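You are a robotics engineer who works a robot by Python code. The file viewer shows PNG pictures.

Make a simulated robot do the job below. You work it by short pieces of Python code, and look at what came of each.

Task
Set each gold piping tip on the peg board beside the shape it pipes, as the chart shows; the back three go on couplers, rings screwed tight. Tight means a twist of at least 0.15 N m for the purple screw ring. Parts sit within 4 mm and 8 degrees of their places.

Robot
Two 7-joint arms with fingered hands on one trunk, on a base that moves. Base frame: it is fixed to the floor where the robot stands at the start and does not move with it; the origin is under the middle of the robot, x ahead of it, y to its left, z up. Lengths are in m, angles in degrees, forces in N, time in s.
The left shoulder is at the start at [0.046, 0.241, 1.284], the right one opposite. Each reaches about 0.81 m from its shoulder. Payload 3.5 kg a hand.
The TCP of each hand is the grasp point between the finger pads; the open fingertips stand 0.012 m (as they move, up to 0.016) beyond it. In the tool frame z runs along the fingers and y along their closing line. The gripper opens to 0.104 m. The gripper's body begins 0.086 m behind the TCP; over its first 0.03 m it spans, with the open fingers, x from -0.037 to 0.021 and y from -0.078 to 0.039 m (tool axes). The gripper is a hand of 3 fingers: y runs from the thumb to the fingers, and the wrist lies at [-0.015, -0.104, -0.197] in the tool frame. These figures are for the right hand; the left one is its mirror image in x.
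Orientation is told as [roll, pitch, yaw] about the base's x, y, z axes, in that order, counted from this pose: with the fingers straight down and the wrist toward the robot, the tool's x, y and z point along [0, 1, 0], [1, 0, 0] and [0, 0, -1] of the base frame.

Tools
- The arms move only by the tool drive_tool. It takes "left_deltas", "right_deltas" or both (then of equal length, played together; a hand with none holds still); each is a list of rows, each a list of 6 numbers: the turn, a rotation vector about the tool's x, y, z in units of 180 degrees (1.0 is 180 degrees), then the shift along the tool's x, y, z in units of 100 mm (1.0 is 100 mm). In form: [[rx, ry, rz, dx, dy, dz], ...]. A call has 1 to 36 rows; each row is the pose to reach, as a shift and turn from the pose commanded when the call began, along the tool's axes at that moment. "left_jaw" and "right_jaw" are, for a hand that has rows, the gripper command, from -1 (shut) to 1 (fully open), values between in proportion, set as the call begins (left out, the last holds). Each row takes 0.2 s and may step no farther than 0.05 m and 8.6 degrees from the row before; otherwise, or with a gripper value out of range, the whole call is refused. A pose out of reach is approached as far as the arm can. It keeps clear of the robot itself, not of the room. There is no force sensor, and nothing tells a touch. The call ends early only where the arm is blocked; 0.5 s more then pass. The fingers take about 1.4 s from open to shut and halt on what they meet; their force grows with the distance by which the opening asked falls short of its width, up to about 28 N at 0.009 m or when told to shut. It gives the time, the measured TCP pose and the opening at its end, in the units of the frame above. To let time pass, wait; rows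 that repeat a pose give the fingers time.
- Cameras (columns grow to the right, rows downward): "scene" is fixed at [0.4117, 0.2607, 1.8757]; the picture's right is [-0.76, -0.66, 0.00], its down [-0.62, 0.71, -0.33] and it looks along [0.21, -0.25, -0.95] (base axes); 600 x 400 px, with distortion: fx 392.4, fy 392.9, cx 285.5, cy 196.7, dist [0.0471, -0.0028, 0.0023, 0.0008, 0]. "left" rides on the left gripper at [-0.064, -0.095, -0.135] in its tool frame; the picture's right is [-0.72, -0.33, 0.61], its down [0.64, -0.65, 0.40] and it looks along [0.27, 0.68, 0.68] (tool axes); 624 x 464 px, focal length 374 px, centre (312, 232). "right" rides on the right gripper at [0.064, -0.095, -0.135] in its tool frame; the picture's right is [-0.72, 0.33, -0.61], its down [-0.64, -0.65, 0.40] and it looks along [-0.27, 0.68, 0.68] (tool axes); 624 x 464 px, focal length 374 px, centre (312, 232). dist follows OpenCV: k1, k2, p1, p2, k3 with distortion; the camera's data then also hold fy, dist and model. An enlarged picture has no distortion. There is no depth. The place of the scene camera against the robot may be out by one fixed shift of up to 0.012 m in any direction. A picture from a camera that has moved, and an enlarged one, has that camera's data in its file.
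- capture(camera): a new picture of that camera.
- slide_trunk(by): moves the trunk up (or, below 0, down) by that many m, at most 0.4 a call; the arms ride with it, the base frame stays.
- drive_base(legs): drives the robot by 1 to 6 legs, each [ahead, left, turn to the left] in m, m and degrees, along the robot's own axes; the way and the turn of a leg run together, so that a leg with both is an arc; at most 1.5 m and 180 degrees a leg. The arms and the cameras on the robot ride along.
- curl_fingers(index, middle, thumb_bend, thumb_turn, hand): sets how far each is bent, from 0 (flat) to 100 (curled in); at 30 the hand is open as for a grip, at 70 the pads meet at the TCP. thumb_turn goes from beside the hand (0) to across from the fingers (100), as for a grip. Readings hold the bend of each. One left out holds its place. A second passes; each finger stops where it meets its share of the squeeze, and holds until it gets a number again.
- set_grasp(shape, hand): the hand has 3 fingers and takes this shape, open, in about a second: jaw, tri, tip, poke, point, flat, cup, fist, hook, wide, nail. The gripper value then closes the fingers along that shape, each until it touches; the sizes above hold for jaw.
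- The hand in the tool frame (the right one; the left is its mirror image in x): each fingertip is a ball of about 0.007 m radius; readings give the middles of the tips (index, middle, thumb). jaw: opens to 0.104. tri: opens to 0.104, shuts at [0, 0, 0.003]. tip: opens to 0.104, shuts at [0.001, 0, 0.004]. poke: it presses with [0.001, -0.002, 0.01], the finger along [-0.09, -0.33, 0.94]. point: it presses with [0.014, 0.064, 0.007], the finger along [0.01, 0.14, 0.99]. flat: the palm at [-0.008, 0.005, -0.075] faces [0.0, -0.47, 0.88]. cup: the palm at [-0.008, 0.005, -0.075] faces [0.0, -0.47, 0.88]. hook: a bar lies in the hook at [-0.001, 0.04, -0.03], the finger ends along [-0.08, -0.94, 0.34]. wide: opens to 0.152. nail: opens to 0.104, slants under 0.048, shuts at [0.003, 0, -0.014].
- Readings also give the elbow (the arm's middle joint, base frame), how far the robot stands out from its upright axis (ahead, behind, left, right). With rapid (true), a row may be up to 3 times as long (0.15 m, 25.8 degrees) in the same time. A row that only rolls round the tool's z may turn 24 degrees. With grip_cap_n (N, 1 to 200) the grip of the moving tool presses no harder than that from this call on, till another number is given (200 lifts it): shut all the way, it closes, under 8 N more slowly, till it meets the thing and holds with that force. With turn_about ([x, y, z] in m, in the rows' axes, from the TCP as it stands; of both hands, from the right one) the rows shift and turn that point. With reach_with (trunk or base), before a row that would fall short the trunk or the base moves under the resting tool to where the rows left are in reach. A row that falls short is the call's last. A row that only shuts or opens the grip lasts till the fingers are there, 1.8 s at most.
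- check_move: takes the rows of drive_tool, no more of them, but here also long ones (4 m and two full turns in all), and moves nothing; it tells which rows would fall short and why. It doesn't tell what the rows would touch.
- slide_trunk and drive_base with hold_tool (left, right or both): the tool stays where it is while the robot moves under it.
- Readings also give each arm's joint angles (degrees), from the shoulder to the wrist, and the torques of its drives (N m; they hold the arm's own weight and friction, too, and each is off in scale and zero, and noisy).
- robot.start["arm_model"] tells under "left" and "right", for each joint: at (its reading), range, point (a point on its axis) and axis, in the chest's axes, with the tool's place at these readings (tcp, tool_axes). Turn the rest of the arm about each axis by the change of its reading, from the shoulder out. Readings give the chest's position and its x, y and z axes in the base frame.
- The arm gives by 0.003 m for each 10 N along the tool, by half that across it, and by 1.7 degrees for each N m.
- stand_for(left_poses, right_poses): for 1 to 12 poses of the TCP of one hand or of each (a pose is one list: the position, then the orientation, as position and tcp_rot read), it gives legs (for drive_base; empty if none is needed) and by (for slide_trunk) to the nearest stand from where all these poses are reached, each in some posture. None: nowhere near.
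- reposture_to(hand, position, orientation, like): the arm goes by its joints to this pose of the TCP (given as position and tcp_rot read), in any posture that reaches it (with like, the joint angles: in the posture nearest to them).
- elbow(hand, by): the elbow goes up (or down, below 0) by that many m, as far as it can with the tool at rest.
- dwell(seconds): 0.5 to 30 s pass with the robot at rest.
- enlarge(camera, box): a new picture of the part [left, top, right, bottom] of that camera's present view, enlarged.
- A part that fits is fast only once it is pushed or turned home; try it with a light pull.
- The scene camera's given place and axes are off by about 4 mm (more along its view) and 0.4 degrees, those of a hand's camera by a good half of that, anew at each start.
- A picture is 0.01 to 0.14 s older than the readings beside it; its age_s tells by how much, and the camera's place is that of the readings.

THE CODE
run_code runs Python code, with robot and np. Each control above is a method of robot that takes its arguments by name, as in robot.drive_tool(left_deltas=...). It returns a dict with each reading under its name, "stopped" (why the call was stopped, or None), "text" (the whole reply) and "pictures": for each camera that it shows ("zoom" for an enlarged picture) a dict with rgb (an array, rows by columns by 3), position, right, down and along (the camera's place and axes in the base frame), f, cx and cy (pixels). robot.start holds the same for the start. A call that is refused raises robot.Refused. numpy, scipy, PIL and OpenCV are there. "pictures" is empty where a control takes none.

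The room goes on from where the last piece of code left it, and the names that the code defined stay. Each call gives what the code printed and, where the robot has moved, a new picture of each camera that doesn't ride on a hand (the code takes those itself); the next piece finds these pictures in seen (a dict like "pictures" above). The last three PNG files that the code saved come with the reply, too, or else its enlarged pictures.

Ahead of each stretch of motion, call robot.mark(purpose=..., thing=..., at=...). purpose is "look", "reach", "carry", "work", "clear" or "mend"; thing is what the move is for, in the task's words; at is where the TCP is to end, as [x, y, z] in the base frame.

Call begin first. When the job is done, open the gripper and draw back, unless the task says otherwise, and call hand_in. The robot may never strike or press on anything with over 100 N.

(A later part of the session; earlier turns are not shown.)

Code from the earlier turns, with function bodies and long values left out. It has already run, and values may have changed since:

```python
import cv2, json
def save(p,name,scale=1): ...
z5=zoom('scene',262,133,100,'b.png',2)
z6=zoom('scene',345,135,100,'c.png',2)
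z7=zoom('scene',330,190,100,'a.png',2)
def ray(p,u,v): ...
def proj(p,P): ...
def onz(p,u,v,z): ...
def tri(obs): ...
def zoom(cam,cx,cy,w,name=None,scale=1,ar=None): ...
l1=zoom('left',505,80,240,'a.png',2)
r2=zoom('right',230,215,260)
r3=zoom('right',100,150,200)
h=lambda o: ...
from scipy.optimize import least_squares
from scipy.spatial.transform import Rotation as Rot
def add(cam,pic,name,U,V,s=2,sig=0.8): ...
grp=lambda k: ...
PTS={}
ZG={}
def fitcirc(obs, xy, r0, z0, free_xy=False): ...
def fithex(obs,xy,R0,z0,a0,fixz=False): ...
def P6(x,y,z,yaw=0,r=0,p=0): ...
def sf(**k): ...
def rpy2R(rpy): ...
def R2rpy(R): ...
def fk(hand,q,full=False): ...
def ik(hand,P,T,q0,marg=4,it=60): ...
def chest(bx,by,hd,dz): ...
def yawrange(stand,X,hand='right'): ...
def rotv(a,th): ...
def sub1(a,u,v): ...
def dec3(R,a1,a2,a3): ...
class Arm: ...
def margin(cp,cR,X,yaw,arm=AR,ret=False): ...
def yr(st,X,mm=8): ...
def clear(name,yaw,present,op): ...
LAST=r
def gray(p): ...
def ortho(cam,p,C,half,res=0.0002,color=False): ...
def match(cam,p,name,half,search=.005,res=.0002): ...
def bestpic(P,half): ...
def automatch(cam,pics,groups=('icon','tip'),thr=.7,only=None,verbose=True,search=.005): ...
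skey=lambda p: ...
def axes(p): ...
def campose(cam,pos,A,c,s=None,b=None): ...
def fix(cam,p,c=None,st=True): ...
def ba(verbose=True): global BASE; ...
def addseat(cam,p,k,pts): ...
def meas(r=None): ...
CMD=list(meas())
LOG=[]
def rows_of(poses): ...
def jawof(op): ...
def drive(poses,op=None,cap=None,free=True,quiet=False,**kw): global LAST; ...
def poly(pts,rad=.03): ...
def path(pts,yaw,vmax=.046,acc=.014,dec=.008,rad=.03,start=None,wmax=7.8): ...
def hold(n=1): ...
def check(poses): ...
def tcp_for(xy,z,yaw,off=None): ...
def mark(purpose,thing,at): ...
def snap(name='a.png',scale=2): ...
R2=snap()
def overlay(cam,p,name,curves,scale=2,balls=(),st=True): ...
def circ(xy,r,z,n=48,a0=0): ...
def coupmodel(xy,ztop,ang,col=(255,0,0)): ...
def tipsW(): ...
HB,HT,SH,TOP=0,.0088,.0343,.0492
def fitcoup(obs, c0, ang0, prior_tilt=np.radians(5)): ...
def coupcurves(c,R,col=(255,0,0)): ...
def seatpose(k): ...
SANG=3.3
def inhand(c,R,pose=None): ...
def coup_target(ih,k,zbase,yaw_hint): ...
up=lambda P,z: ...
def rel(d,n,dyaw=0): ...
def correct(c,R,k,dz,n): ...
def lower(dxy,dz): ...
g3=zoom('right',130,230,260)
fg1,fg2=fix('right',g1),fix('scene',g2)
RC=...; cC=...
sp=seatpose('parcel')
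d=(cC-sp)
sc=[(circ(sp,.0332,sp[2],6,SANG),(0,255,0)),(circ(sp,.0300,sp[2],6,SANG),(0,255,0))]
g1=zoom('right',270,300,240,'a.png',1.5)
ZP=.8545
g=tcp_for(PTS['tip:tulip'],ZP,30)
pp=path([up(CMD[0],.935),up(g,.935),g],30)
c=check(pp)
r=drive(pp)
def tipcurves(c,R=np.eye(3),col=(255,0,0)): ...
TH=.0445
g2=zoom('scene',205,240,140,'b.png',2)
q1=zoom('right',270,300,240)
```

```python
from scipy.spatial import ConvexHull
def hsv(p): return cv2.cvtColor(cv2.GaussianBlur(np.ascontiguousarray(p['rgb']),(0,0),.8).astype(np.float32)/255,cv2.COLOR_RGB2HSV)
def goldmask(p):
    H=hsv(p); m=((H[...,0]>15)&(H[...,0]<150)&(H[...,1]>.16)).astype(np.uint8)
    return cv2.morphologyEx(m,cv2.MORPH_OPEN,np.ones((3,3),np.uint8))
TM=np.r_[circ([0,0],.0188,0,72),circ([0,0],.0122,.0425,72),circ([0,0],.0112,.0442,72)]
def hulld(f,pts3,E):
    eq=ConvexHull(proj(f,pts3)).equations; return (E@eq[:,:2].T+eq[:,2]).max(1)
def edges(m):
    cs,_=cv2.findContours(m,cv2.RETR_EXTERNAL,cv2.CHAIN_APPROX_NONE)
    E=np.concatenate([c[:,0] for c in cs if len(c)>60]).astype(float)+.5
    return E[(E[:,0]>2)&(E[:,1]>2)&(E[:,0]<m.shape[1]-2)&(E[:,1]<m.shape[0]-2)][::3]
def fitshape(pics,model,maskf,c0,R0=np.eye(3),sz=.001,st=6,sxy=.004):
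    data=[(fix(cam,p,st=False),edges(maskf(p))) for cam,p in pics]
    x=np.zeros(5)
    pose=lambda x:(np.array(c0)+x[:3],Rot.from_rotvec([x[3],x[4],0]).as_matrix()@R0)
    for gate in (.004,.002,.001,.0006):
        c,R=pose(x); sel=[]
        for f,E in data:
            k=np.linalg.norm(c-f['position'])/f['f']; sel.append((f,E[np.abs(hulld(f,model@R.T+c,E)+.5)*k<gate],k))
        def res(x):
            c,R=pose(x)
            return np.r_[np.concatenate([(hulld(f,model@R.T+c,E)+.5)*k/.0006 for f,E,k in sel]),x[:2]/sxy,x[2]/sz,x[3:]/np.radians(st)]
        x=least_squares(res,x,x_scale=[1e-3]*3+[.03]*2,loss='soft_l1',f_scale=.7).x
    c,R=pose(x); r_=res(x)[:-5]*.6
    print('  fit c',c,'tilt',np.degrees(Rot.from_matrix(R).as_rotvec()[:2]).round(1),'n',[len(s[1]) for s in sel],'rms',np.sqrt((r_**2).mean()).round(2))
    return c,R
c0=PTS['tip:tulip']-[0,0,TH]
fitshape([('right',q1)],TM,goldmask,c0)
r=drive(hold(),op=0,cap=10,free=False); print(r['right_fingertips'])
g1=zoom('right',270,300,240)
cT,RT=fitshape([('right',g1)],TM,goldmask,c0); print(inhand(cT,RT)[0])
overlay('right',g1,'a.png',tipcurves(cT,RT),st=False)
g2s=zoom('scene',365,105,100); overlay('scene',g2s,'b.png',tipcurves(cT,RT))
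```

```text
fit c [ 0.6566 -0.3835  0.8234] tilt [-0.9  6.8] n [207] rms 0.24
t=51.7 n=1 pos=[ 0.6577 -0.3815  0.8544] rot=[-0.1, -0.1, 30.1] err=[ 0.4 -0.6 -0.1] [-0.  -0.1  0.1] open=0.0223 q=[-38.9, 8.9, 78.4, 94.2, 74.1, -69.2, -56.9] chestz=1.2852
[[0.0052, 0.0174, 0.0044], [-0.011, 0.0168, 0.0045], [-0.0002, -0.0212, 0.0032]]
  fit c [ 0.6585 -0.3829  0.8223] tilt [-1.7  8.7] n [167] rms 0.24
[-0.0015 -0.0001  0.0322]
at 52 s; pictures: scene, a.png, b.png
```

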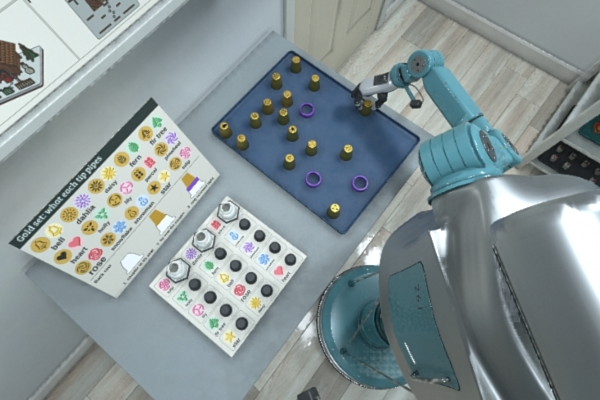

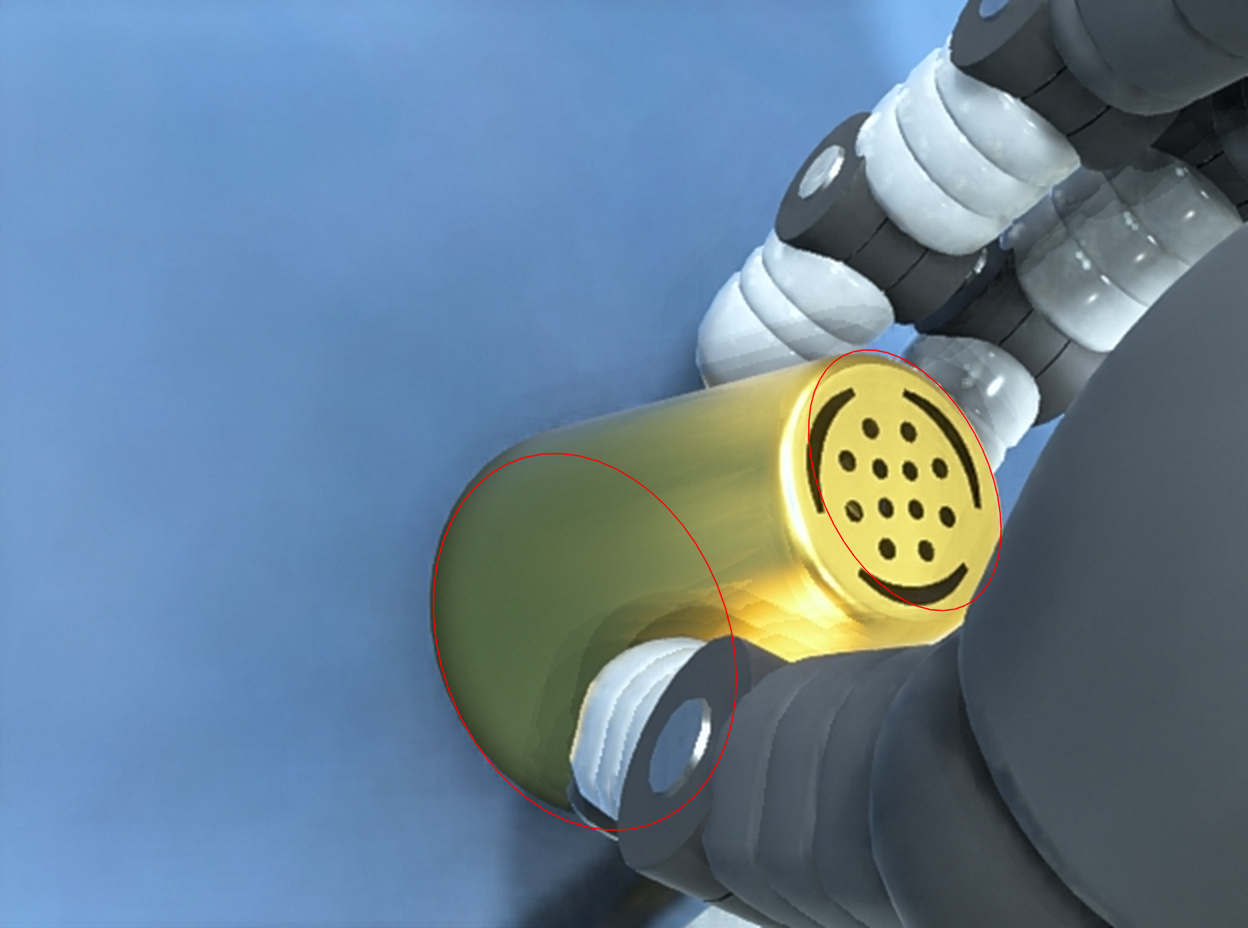

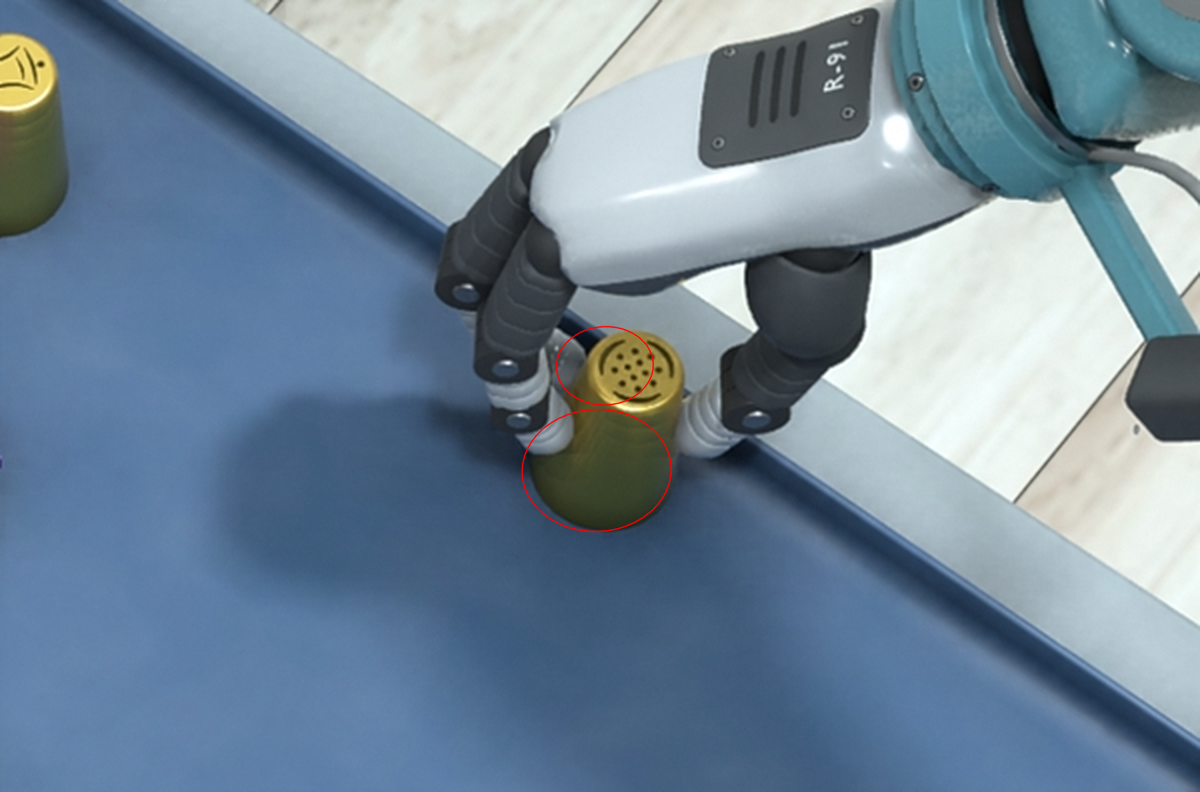

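```python
def tipmodel(rb,rt,h): return np.r_[circ([0,0],rb,0,72),circ([0,0],rt,h-.0018,72),circ([0,0],rt-.0005,h-.0005,72),circ([0,0],rt-.0016,h,72)]
sets=[('right',q1,'tulip'),('right',r3,'holly'),('scene',z7,'holly'),('scene',z6,'pinwheel'),('right',r2,'pinwheel'),('right',R2,'fir'),('scene',z5,'star')]
D=[(fix(c,p),edges(goldmask(p)),PTS['tip:'+k]) for c,p,k in sets]
x=np.r_[.0188,.0122,.0442,np.zeros(2*len(D))]
for gate in (.003,.0015,.0008):
    S=[]
    for i,(f,E,P) in enumerate(D):
        k=np.linalg.norm(P-f['position'])/f['f']; c=P+[x[3+2*i],x[4+2*i],-x[2]]; S.append((E[np.abs(hulld(f,tipmodel(*x[:3])+c,E)+.5)*k<gate],k))
    res=lambda x:np.r_[np.concatenate([(hulld(f,tipmodel(*x[:3])+P+[x[3+2*i],x[4+2*i],-x[2]],S[i][0])+.5)*S[i][1]/.0003 for i,(f,E,P) in enumerate(D)]),x[3:]/.001]
    x=least_squares(res,x,x_scale=1e-3,loss='soft_l1').x
print(x*1e3,np.sqrt((res(x)**2).mean())*.3)
TM=tipmodel(*x[:3]); TH=x[2]; RB_,RT_=x[:2]
def tipcurves(c,R=np.eye(3),col=(255,0,0)): return [(circ([0,0],RB_,0)@R.T+c,col),(circ([0,0],RT_,TH-.0018)@R.T+c,col)]
c0=PTS['tip:tulip']-[0,0,TH]
fitshape([('right',q1)],TM,goldmask,c0,sz=.0002,st=.3)
fitshape([('right',g1),('scene',g2s)],TM,goldmask,c0,sz=.0005,st=3)
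cT,RT=fitshape([('right',g1)],TM,goldmask,c0,sz=.0002,st=.3); print(inhand(cT,RT)[0])
overlay('right',g1,'a.png',tipcurves(cT,RT),st=False,scale=1); overlay('scene',g2s,'b.png',tipcurves(cT,RT))
# couplers as seated
CO={}
for k,(U,V) in {'parcel':(774,117),'dahlia':(561,367),'tulip':(335,629)}.items():
    CO[k]=onz(fix('scene',g2),U/2,V/2,ZG['icon']+TOP); print(k,CO[k],seatpose(k))
print(ZG)
```

```text
[17.1175 12.0832 47.2819  0.5289  0.8722 -0.0649  0.2937 -0.273   0.603  -0.3239  0.368   0.3757 -0.1426  0.0467 -0.0971 -0.1072 -0.0538] 0.29385301528301716
  fit c [ 0.6557 -0.3821  0.8245] tilt [0.4 0.4] n [212] rms 0.25
  fit c [ 0.6567 -0.3815  0.8251] tilt [-0.3  0.3] n [175, 62] rms 0.24
  fit c [ 0.6572 -0.3814  0.8244] tilt [-0.1  0.5] n [177] rms 0.25
[ 0.0004 -0.0004  0.03  ]
parcel [0.7446 0.1255 0.8896] [0.7447 0.1252 0.8489]
dahlia [0.7384 0.2247 0.8896] [0.7384 0.2248 0.8489]
tulip [0.7328 0.324  0.8896] [0.7326 0.3245 0.8489]
{'coup': 0.8756438611834524, 'icon': 0.8404112443914314, 'peg': 0.8626704524515264, 'ring': 0.8411574689305261, 'tip': 0.8715263799195084, 'seat': 0.8488557139925609}
at 52 s; pictures: a.png, b.png
```

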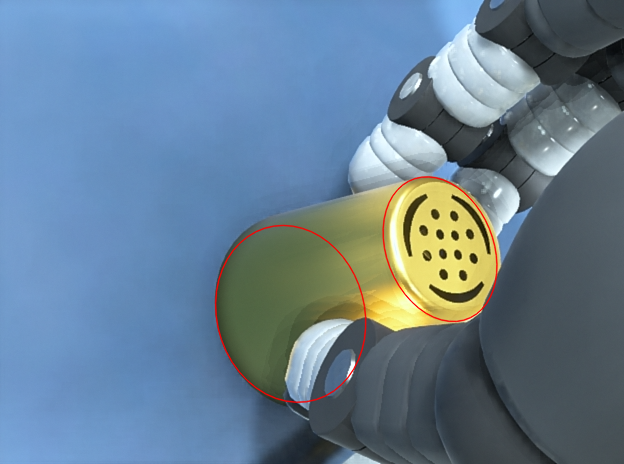

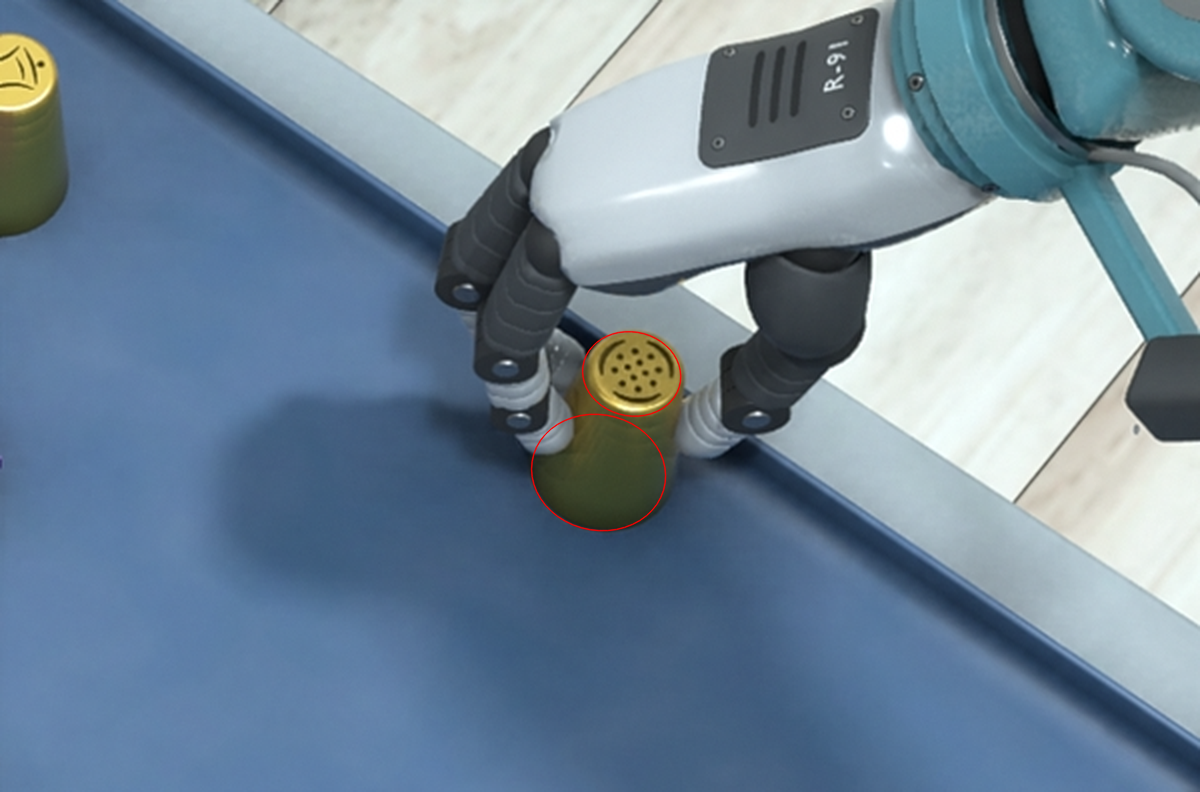

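```python
TRUEH=.045; FLOOR=ZG['tip']-TRUEH
IH=inhand(np.r_[cT[:2],FLOOR],np.eye(3))[0]; print(IH)
yaw=55; g=np.r_[CO['tulip'][:2],CO['tulip'][2]+.005]-rpy2R([0,0,yaw])@IH
pp=path([up(CMD[0],.955),up(g,.955),g],yaw); c=check(pp); print(len(pp),c); assert c.startswith('every')
mark('carry','tulip piping tip',g-[0,0,.02])
r=drive(pp); print(r['right_fingertips'])
P,T=meas(); cT=P+T@IH; print(cT-CO['tulip'])
g1=zoom('right',260,320,240); g2=zoom('scene',180,268,100)
cur=tipcurves(cT-[0,0,TH-TRUEH])+[(circ(CO['tulip'],.0204,CO['tulip'][2]-.0149),(0,255,0))]
overlay('right',g1,'a.png',cur,st=False); overlay('scene',g2,'b.png',cur)
```

```text
[ 0.0004 -0.0004  0.0279]
22 every row is in reach
right fingertips at the last pose, as now bent (base frame): [[0.738, 0.341, 0.919], [0.752, 0.332, 0.919], [0.722, 0.307, 0.92]]
t=56.4 n=22 pos=[0.733  0.3237 0.9243] rot=[0.0, -0.4, 54.8] err=[-0.4 -0.4  1.8] [ 0.3 -0.2 -0.2] open=0.022 q=[39.7, 13.0, -16.3, 77.1, 14.8, -71.5, 9.5] chestz=1.2849
[[0.0052, 0.0174, 0.0044], [-0.0125, 0.016, 0.0034], [-0.0002, -0.0212, 0.0032]]
[-0.0003 -0.0003  0.0068]
at 56 s; pictures: scene, a.png, b.png
```

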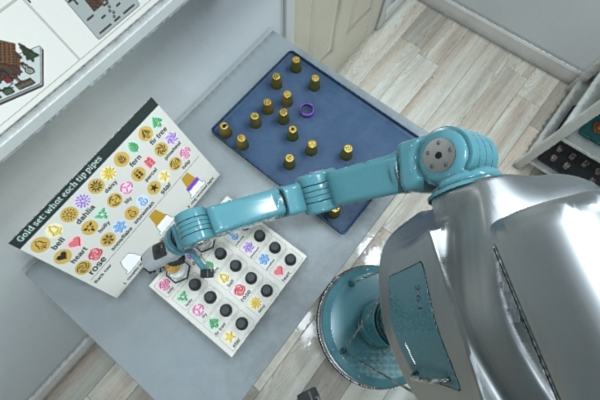

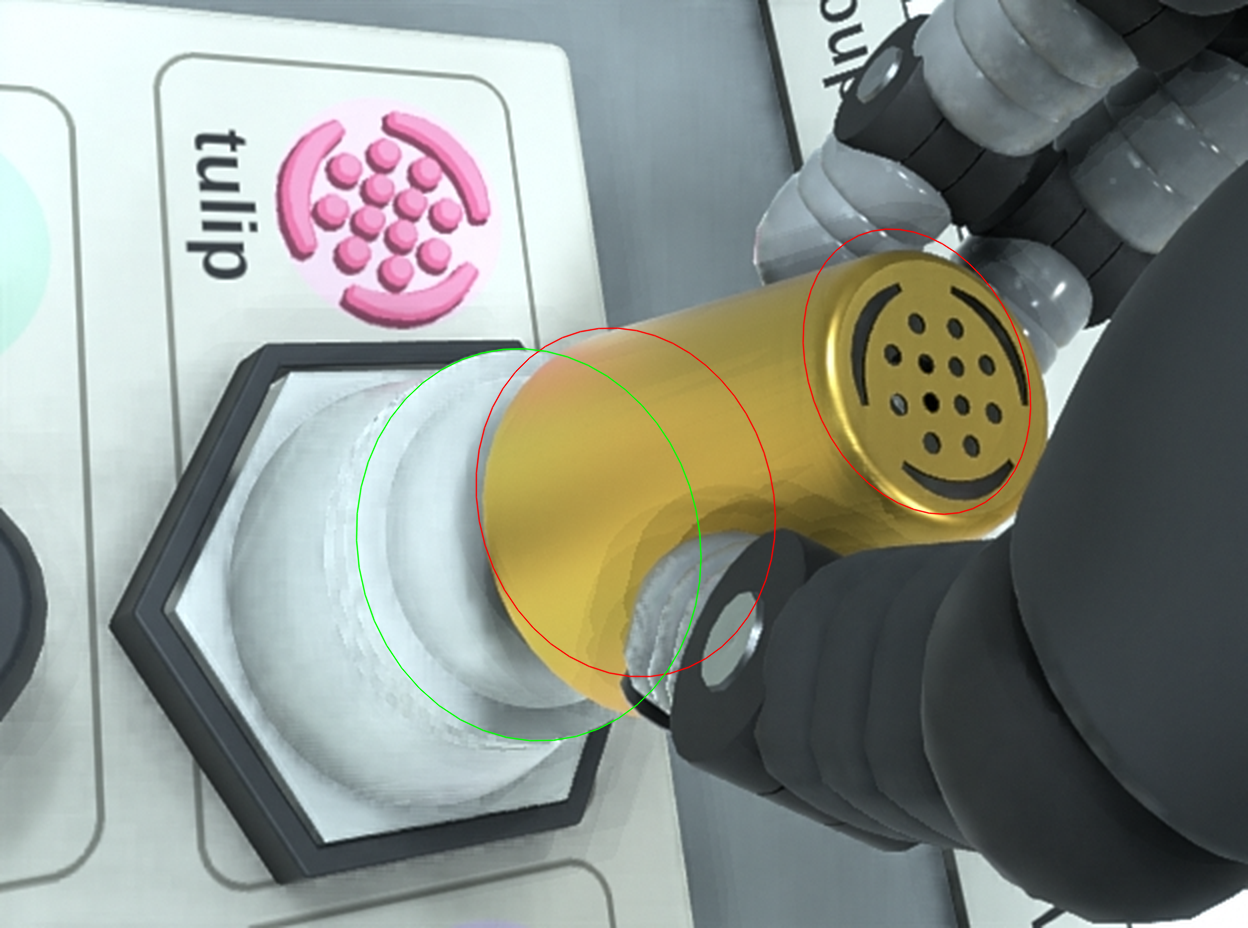

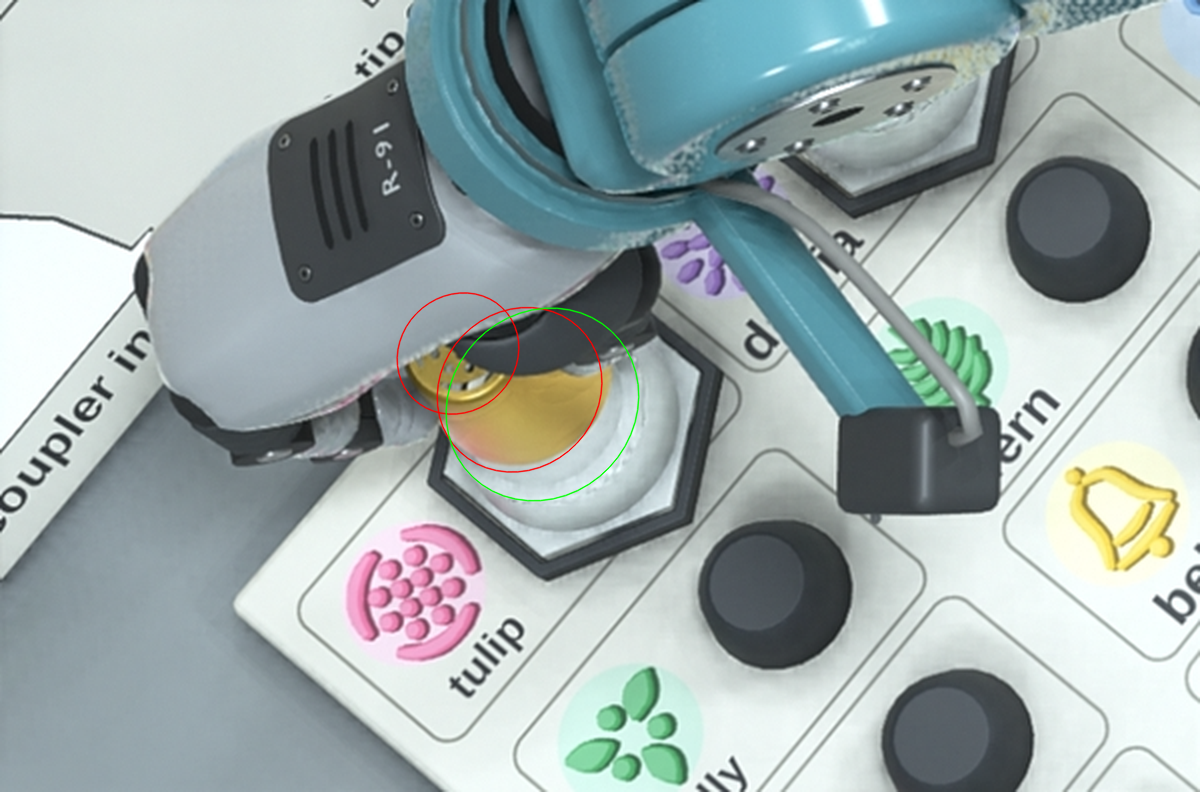

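```python
c2_,R2_=fitshape([('right',g1),('scene',g2)],TM,goldmask,cT-[0,0,TH-TRUEH],sz=.0005,st=2); print('in hand',inhand(c2_,R2_)[0],'offset',(c2_-CO['tulip'])*1e3)
d=c2_-CO['tulip']; assert np.abs(d[:2]).max()<.004
P,T=CMD; dz=-(cT[2]-CO['tulip'][2]+.0149)+.0005
pp=[(P+np.r_[-d[:2]*a,dz*b],T) for a,b in ((.7,.08),(1,.3),(1,.6),(1,.85),(1,1))]
r=drive(pp,free=False); print(r['right_fingertips'],r['right_joint torques'])
g1=zoom('right',260,320,240,'a.png',2)
```

```text
fit c [0.7323 0.3219 0.8948] tilt [0.3 0.7] n [172, 38] rms 0.25
in hand [-0.0005 -0.0021  0.0295] offset [-0.5144 -2.0586  5.2211]
t=57.7 n=5 pos=[0.7338 0.3255 0.9025] rot=[0.0, -0.4, 54.8] err=[ 0.1 -0.5  0.5] [ 0.2 -0.2 -0.1] open=0.022 q=[39.0, 12.3, -16.6, 73.3, 14.4, -67.3, 9.0] chestz=1.285
[[0.0052, 0.0174, 0.0044], [-0.0125, 0.016, 0.0034], [-0.0002, -0.0212, 0.0032]] [12.09, 0.78, 1.36, 4.81, -0.14, 0.47, 0.07]
at 58 s; pictures: scene, a.png
```

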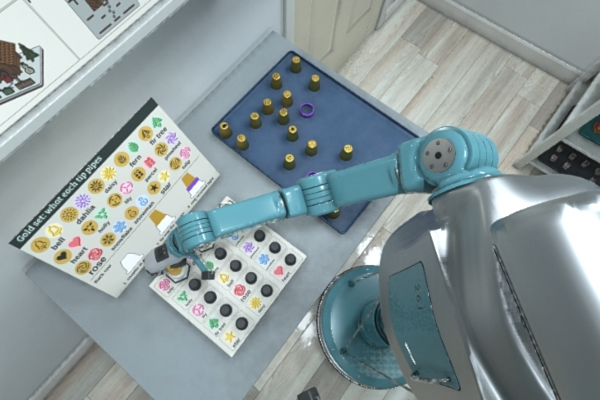

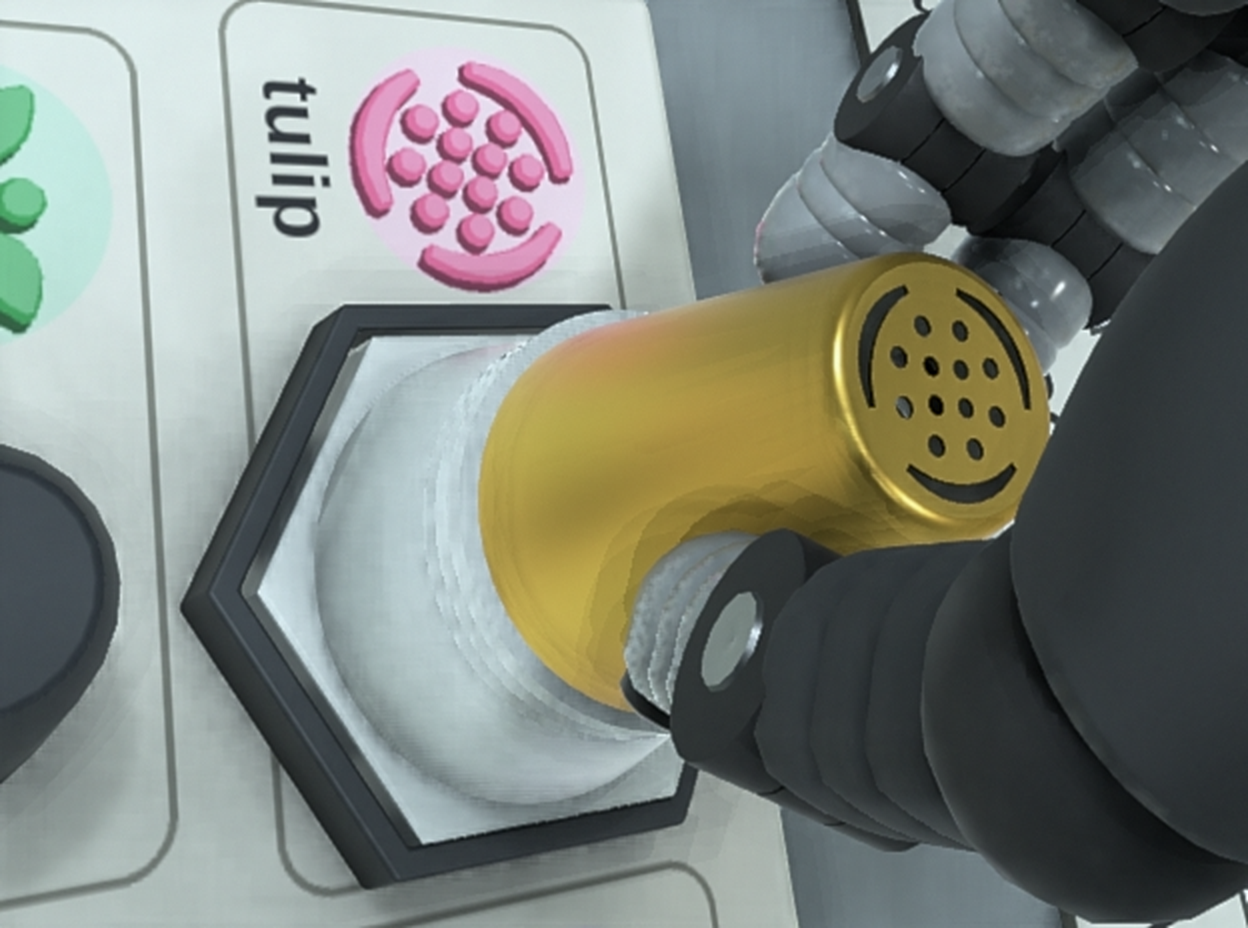

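```python
r=drive(rel([0,0,-.0015],1),free=False); print(r['right_joint torques'])
OFF=np.array([-.001,-.0018,0]); OPT=.044
def release(thing,ztop,op=OPT):
    mark('clear',thing,up(CMD[0],ztop)); return drive(hold(),op=op,free=False)
def go(pp,purpose,thing,at=None,**k):
    c=check(pp)
    if not c.startswith('every'): print(c); raise RuntimeError('reach')
    mark(purpose,thing,pp[-1][0] if at is None else at); return drive(pp,**k)
def reach_tip(k,yaw,z0,z1=.92,via=()):
    g=tcp_for(PTS['tip:'+k],ZP,yaw)
    return go(path([up(CMD[0],z0),*via,up(g,z1),g],yaw),'reach',k+' piping tip')
def look_tip(k,name='a.png'):
    q=zoom('right',270,300,240); c,R=fitshape([('right',q)],TM,goldmask,PTS['tip:'+k]-[0,0,TH],sz=.0002,st=.3)
    ih=inhand(c,R)[0]; print('  in hand',ih); overlay('right',q,name,tipcurves(c,R),st=False,scale=1); return c,ih
release('tulip piping tip',.955)
r=reach_tip('dahlia',0,.96,.935)
c,ih=look_tip('dahlia')
g2=zoom('scene',185,262,100,'b.png',1.5)
```

```text
t=58.1 n=1 pos=[0.7336 0.3257 0.902 ] rot=[0.0, -0.4, 54.8] err=[-0.1 -0.3  1.5] [ 0.2 -0.2 -0.1] open=0.022 q=[39.0, 12.3, -16.6, 73.3, 14.3, -67.2, 9.0] chestz=1.285
[11.25, 0.88, 1.27, 3.72, -0.13, 0.47, 0.04]
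t=59.5 n=1 pos=[0.7343 0.3256 0.8998] rot=[0.0, -0.2, 54.8] err=[ 0.6 -0.4 -0.7] [ 0.1 -0.1 -0.1] open=0.0427 q=[38.9, 12.3, -16.7, 73.1, 14.3, -67.0, 9.0] chestz=1.2849
t=64.5 n=23 pos=[ 0.9218 -0.3598  0.8562] rot=[0.1, -0.1, 0.2] err=[3.8 0.  1.7] [ 0.1 -0.1  0.2] open=0.0423 q=[-8.9, 45.3, 57.8, 52.4, 45.1, -51.5, -18.2] chestz=1.2849
  fit c [ 0.917  -0.3597  0.8244] tilt [1.  1.1] n [204] rms 0.2
  in hand [ 0.0001 -0.0049  0.0318]
at 65 s; pictures: scene, a.png, b.png
```

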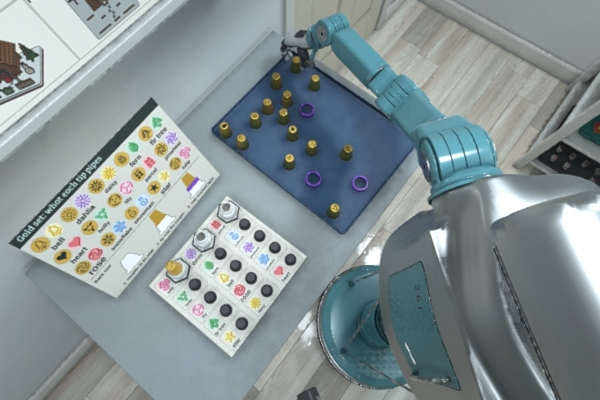

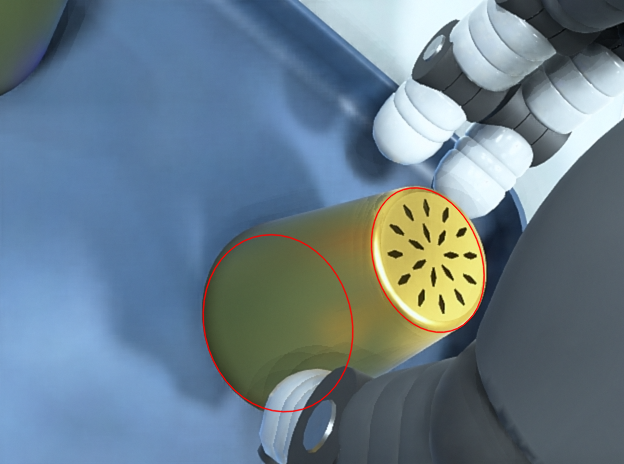

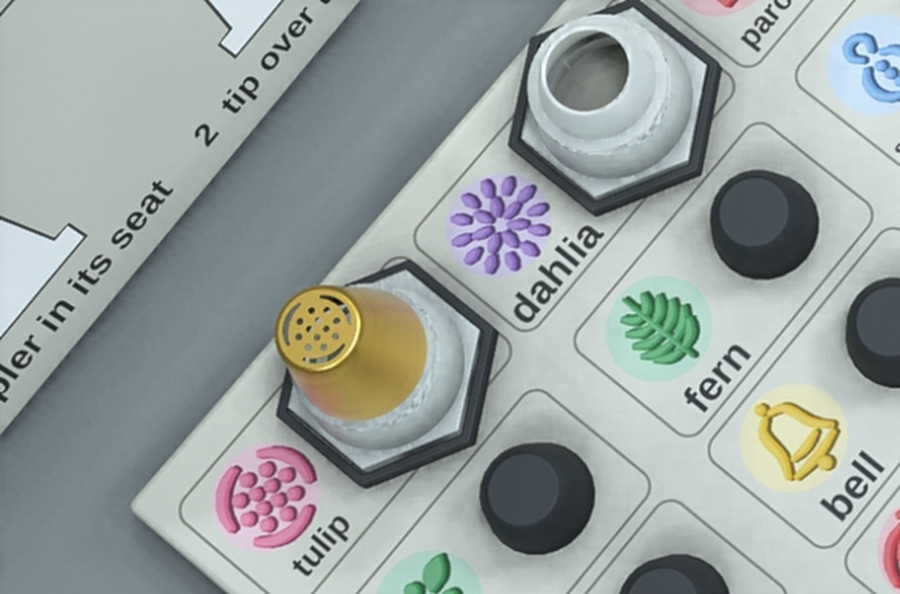

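```python
FREE={0,1,3,7,8,10,14,16,22,24,28}; print(len(LOG))
cur=[np.array([0.6315,0.1049,1.08]),rpy2R([0,.1,51.1])]; INIT=[cur[0].copy(),cur[1].copy()]
CH=[]; cp_,cR_=np.zeros(3),np.eye(3)
for i,(tp,tR,r) in enumerate(LOG):
    dp,dR=cur[1].T@(tp-cur[0]),cur[1].T@tR
    cp_,cR_=cp_+cR_@dp,cR_@dR; P,R=meas(r); CH.append((cp_.copy(),cR_.copy(),P,R,i in FREE))
    cur=[tp+.4*(P-tp),Rot.from_rotvec(.25*Rot.from_matrix(R@tR.T).as_rotvec()).as_matrix()@tR] if i in FREE else [tp,tR]
print('replay check',(cur[0]-CMD[0])*1e3)
def fitchain(show=False,last=400):
    D=[c for c in CH if c[4]][-last:]
    def res(x):
        P0=INIT[0]+x[:3]; R0_=Rot.from_rotvec(x[3:]).as_matrix()@INIT[1]
        return np.concatenate([np.r_[(c[2]-P0-R0_@c[0])/.001,Rot.from_matrix(c[3]@(R0_@c[1]).T).as_rotvec()/np.radians(.2)] for c in D])
    x=least_squares(res,np.zeros(6),x_scale=1e-3).x
    P0=INIT[0]+x[:3]; R0_=Rot.from_rotvec(x[3:]).as_matrix()@INIT[1]
    if show:
        print(x[:3]*1e3,np.degrees(x[3:]))
        for c in CH[-30:]: print(int(c[4]),c[2],((c[2]-P0-R0_@c[0])*1e3).round(1),np.degrees(Rot.from_matrix(c[3]@(R0_@c[1]).T).as_rotvec()).round(2))
    return P0+R0_@CH[-1][0],R0_@CH[-1][1]
print(fitchain(True)[0],CMD[0])
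```

```text
29
replay check [0. 0. 0.]
[-0.359   0.5129  0.5858] [-0.0464  0.115   0.0214]
1 [ 0.7844 -0.0856  0.9147] [ 0.   0.5 -0.7] [-0.03  0.16 -0.02]
1 [ 0.7831 -0.0865  0.8617] [ 0.1 -0.3  1.1] [ 0.04  0.18 -0.02]
0 [ 0.7832 -0.0864  0.8615] [ 0.2 -0.2  0.9] [-0.05  0.23 -0.02]
1 [0.7312 0.3279 0.8851] [ 1.3  0.6 -2.6] [-0.01 -0.19 -0.17]
0 [0.731  0.3273 0.8752] [ 1.1 -0.  -0.3] [ 0.08 -0.21 -0.17]
0 [0.7302 0.3271 0.8747] [ 0.3 -0.2  1. ] [ 0.18 -0.23 -0.17]
0 [0.7305 0.3271 0.8732] [ 0.6 -0.2 -0.5] [ 0.08 -0.21 -0.17]
1 [ 0.668  -0.3097  0.89  ] [-1.3 -0.1 -1.6] [0.03 0.1  0.04]
1 [ 0.67   -0.3094  0.8623] [-0.3  0.2  0.5] [-0.03  0.21  0.07]
0 [ 0.6702 -0.3094  0.8627] [-0.1  0.2  0.9] [-0.03  0.21  0.07]
1 [0.7366 0.2272 0.8881] [-0.9  0.1 -1.1] [ 0.05  0.14 -0.13]
0 [0.7381 0.2304 0.8907] [0.5 1.3 1.1] [-0.16 -0.21  0.11]
0 [0.7372 0.2318 0.8778] [0.2 2.1 1.2] [-0.12 -0.35  0.02]
0 [0.7371 0.2303 0.876 ] [ 0.1  0.6 -0.6] [-0.21 -0.3   0.12]
1 [ 0.5595 -0.3209  0.8562] [-0.6 -2.  -0.6] [-0.01 -0.02 -0.14]
0 [ 0.5596 -0.3208  0.8566] [-0.5 -1.9 -0.2] [-0.1   0.01 -0.14]
1 [0.7425 0.1305 0.8872] [-0.5  2.1  1.3] [-0.05  0.17 -0.02]
0 [0.7448 0.1272 0.8801] [-0.2  0.8 -0.8] [ 0.01  0.05 -0.32]
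0 [0.7433 0.1289 0.8721] [-1.3  2.7  3.7] [ 0.28 -0.13 -0.12]
0 [0.7461 0.1288 0.8736] [ 0.8  2.2 -0.7] [ 0.13 -0.   -0.07]
0 [0.745  0.1274 0.8684] [-0.3  0.8  1.1] [ 0.39 -0.19  0.03]
0 [0.7452 0.1272 0.8676] [-0.1  0.6  0.3] [ 0.13 -0.01  0.13]
1 [ 0.6579 -0.3814  0.8545] [ 0.1 -0.4  0.2] [-0.04 -0.06  0.05]
0 [ 0.6577 -0.3815  0.8544] [-0.1 -0.5  0.1] [-0.04 -0.06  0.05]
1 [0.733  0.3237 0.9243] [-0.5 -0.4  1.8] [ 0.32 -0.18 -0.23]
0 [0.7338 0.3255 0.9025] [-0.2 -0.6  1.2] [ 0.32 -0.18 -0.23]
0 [0.7336 0.3257 0.902 ] [-0.4 -0.4  2.2] [ 0.32 -0.18 -0.23]
0 [0.7343 0.3256 0.8998] [ 0.3 -0.5  0. ] [ 0.15 -0.07 -0.23]
1 [ 0.9218 -0.3598  0.8562] [ 2.6 -0.2  1.6] [ 0.17 -0.11  0.12]
[ 0.9192 -0.3596  0.8546] [ 0.9195 -0.3598  0.8552]
at 65 s; pictures: none, as the robot has not moved
```

```python
CMD[:]=fitchain()
def drive(poses,op=None,cap=None,free=True,quiet=False,**kw):
    global LAST
    a=dict(right_deltas=rows_of(poses),**kw)
    if op is not None: a['right_jaw']=jawof(op)
    if cap is not None: a['grip_cap_n']=float(cap)
    tp,tR=poses[-1]; dp,dR=CMD[1].T@(tp-CMD[0]),CMD[1].T@tR
    r=robot.drive_tool(**a); LAST=r; P,R=meas(); LOG.append((tp.copy(),tR.copy(),r))
    e=P-tp; er=Rot.from_matrix(R@tR.T).as_rotvec()
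    if not quiet: print(f"t={r['t']} n={len(poses)} pos={P} rot={r['right_tcp_rot']} err={(e*1e3).round(1)} {np.degrees(er).round(1)} open={r['right_opening']} q={r['right_joint angles']}")
    if r['stopped']:
        print('STOPPED',r['stopped'],r['text']); rebase(); raise RuntimeError('stopped')
    cp_,cR_=CH[-1][:2]; CH.append((cp_+cR_@dp,cR_@dR,P,R,free))
    CMD[:]=fitchain() if free else [tp.copy(),tR.copy()]
    return r
def rebase():
    P,R=meas(); INIT[:]=[P,R]; CH[:]=[(np.zeros(3),np.eye(3),P,R,True)]; CMD[:]=[P.copy(),R.copy()]
def grip(ih,cap=10,off=None):
    off=OFF if off is None else off
    d=CMD[1]@np.r_[(ih-off)[:2],0]; d[2]=0
    assert np.linalg.norm(d)<.007
    pp=[(CMD[0]+d*.8,CMD[1])]*2 if np.linalg.norm(d)>.0013 else hold()
    r=drive(pp,op=0,cap=cap,free=False); print('  ',r['right_fingertips']); return r
def carry_to(xy,zbase,yaw,thing,zoff,zt,z0=None,via=(),drop=.02):
    g=np.r_[xy[:2],zbase+zoff]-rpy2R([0,0,yaw])@OFF
    return go(path([up(CMD[0],zt if z0 is None else z0),*via,up(g,zt),g],yaw),'carry',thing,at=g-[0,0,drop])
def hover_fit(zoff,sc=None,name='a.png'):
    P,T=meas(); c0=P+T@np.r_[OFF[:2],zoff+TH-TRUEH]
    q=zoom('right',260,320,240); pics=[('right',q)]
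    c,R=fitshape(pics,TM,goldmask,c0,sz=.0003,st=1,sxy=.002); print('  in hand',inhand(c,R)[0])
    return c+[0,0,TH-TRUEH],R,q
r=grip(ih); assert .018<r['right_opening']<.028
zoff=meas()[0][2]-FLOOR
r=carry_to(CO['dahlia'],CO['dahlia'][2]+.005,50,'dahlia piping tip',zoff,.955,z0=.945)
c,R,q=hover_fit(zoff); print((c-CO['dahlia'])*1e3)
overlay('right',q,'a.png',tipcurves(c-[0,0,TH-TRUEH],R)+[(circ(CO['dahlia'],.0204,CO['dahlia'][2]-.0149),(0,255,0))],st=False)
```

```text
t=65.4 n=2 pos=[ 0.9173 -0.3573  0.8563] rot=[0.1, -0.1, 0.2] err=[0.6 1.4 1.7] [ 0.2 -0.1  0.1] open=0.0234 q=[-9.6, 44.5, 58.0, 54.1, 44.7, -51.8, -17.3]
   [[0.0061, 0.0178, 0.0056], [-0.0102, 0.0194, 0.0038], [0.0005, -0.0212, 0.0035]]
t=69.7 n=20 pos=[0.7386 0.2277 0.9245] rot=[0.1, -0.2, 49.7] err=[-0.2  1.   0.1] [ 0.2 -0.1 -0.3] open=0.0208 q=[25.8, 23.2, -10.9, 97.2, 18.7, -77.4, 14.4]
  fit c [0.7384 0.2268 0.8927] tilt [2.6 2.4] n [149] rms 0.22
  in hand [-0.0005 -0.0009  0.0318]
[-0.0042  2.1209  5.3519]
at 70 s; pictures: scene, a.png
```

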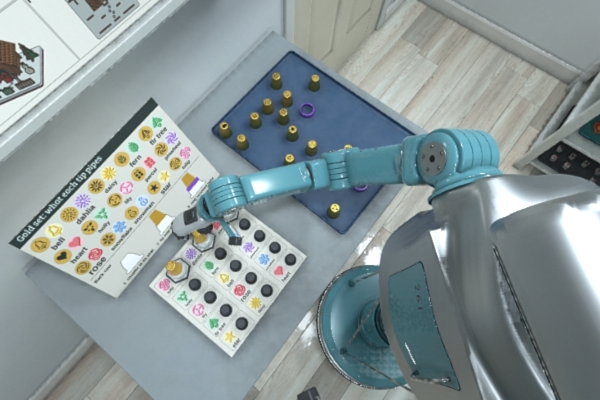

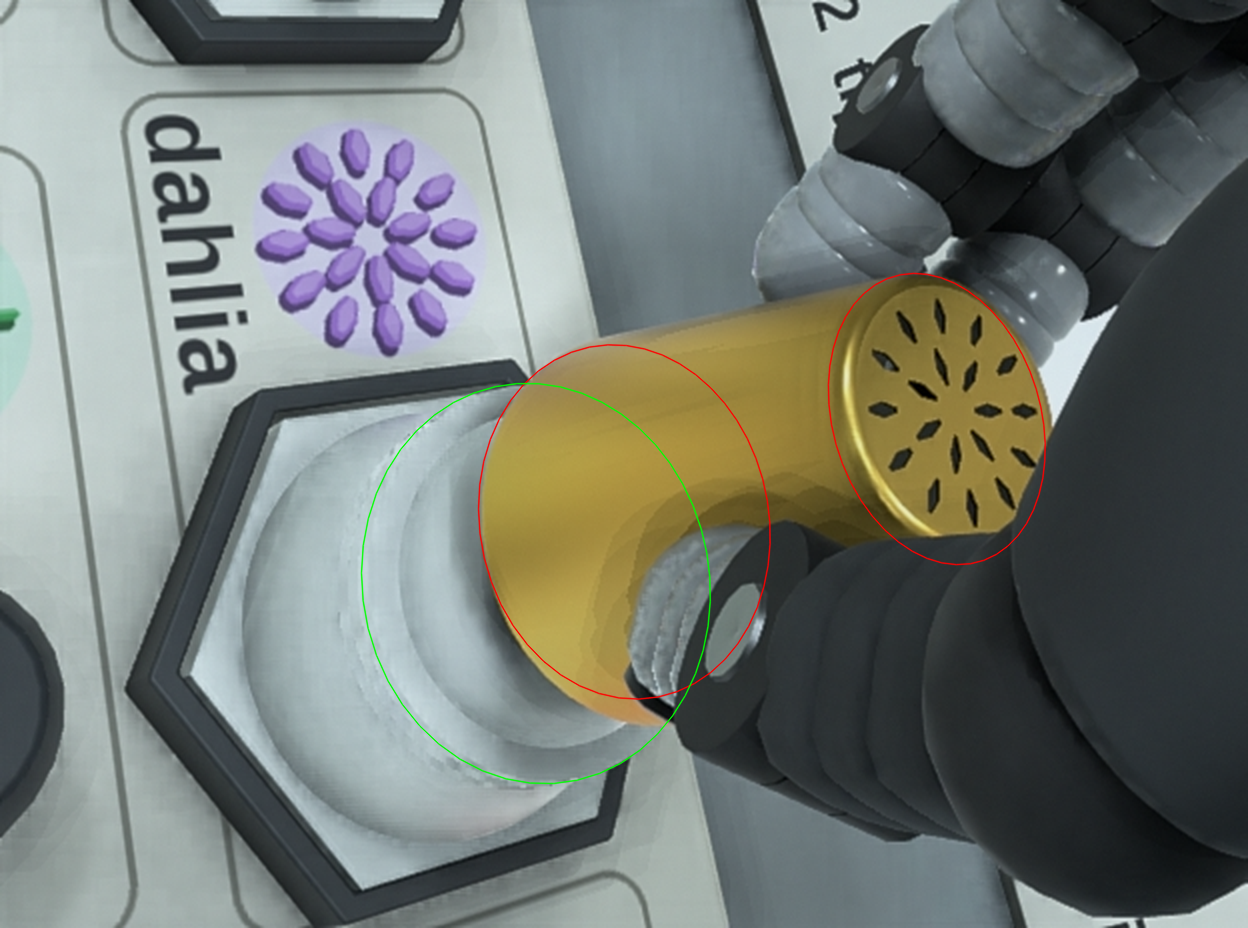

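```python
def setdown(dxy,dz):
    P,T=CMD
    return drive([(P+np.r_[np.array(dxy)*a,dz*b],T) for a,b in ((.7,.08),(1,.3),(1,.6),(1,.87),(1,1))],free=False)
d=c-CO['dahlia']
r=setdown([0,-.0013],-(d[2]+.0149+.001)); print(r['right_joint torques'])
g1=zoom('right',260,320,240,'a.png',1.5)
```

```text
t=71.1 n=5 pos=[0.7389 0.2261 0.903 ] rot=[0.2, -0.3, 49.8] err=[ 0.1  0.6 -0.2] [ 0.3 -0.  -0.2] open=0.0196 q=[24.1, 22.9, -11.0, 95.1, 18.1, -73.6, 13.9]
[9.52, 3.12, 1.82, 3.4, -0.22, 0.17, 0.04]
at 71 s; pictures: scene, a.png
```

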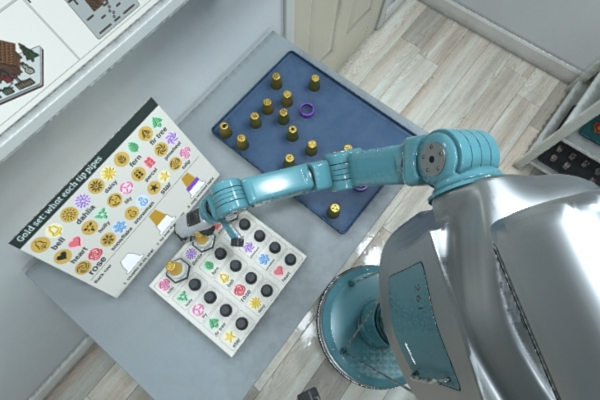

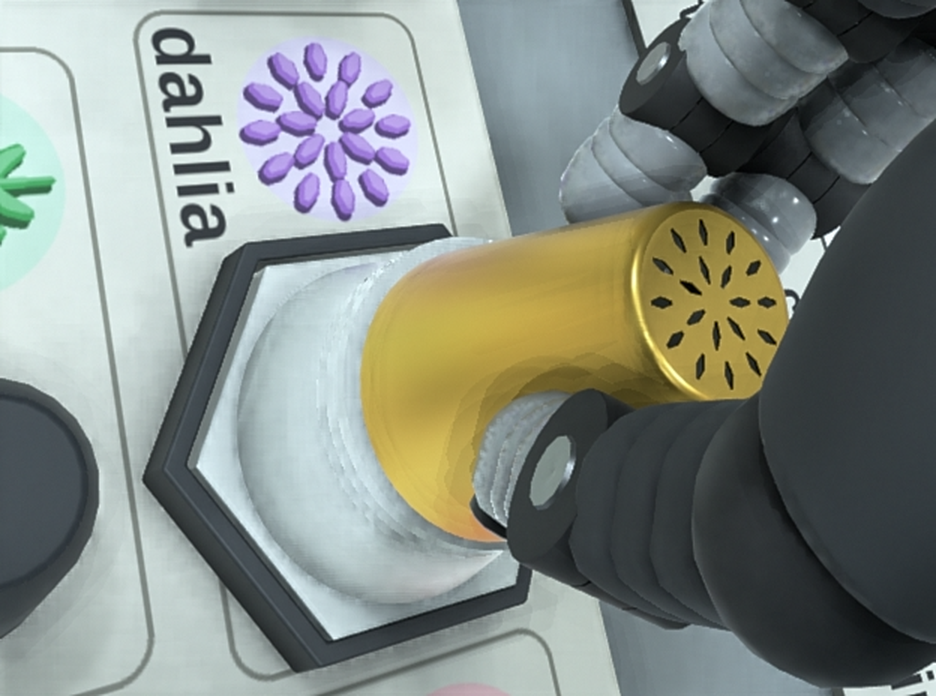

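```python
release('dahlia piping tip',.955)
r=reach_tip('parcel',20,.96,.93)
c,ih=look_tip('parcel','b.png')
g2=zoom('scene',190,255,100,'c.png',1.5)
r=grip(ih); assert .018<r['right_opening']<.028
zoff=meas()[0][2]-FLOOR
r=carry_to(CO['parcel'],CO['parcel'][2]+.005,45,'parcel piping tip',zoff,.955,z0=.945)
c,R,q=hover_fit(zoff); print((c-CO['parcel'])*1e3)
overlay('right',q,'a.png',tipcurves(c-[0,0,TH-TRUEH],R)+[(circ(CO['parcel'],.0204,CO['parcel'][2]-.0149),(0,255,0))],st=False)
```

```text
t=72.5 n=1 pos=[0.7393 0.2264 0.9035] rot=[0.1, -0.2, 49.7] err=[0.5 0.9 0.3] [ 0.2 -0.  -0.3] open=0.0428 q=[24.1, 22.9, -11.1, 95.0, 18.1, -73.6, 14.0]
t=75.9 n=15 pos=[ 0.8821 -0.131   0.8547] rot=[0.1, 0.0, 20.2] err=[ 0.5 -0.2  0.2] [0.1 0.  0.2] open=0.043 q=[-7.2, 35.9, 34.3, 84.9, 36.0, -58.2, 0.4]
  fit c [ 0.8802 -0.1322  0.8243] tilt [-0.   0.6] n [197] rms 0.21
  in hand [-0.0005 -0.0022  0.0304]
t=77.2 n=1 pos=[ 0.8821 -0.1309  0.855 ] rot=[0.1, 0.0, 20.2] err=[ 0.4 -0.1  0.5] [0.1 0.  0.2] open=0.0258 q=[-7.3, 35.9, 34.3, 85.0, 35.9, -58.2, 0.4]
   [[0.0052, 0.0181, 0.0035], [-0.0104, 0.0172, 0.0044], [-0.0004, -0.0216, 0.0033]]
t=80.2 n=13 pos=[0.7444 0.1272 0.9224] rot=[-0.1, -0.1, 45.1] err=[-0.8 -0.2 -0.7] [ 0.  -0.1  0.1] open=0.021 q=[9.3, 31.0, 1.1, 111.3, 23.6, -78.0, 15.6]
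  fit c [0.7433 0.1273 0.8926] tilt [2. 1.] n [168] rms 0.21
  in hand [ 0.0009 -0.0008  0.0298]
[-1.3413  1.8161  5.3026]
at 80 s; pictures: scene, b.png, c.png, a.png
```

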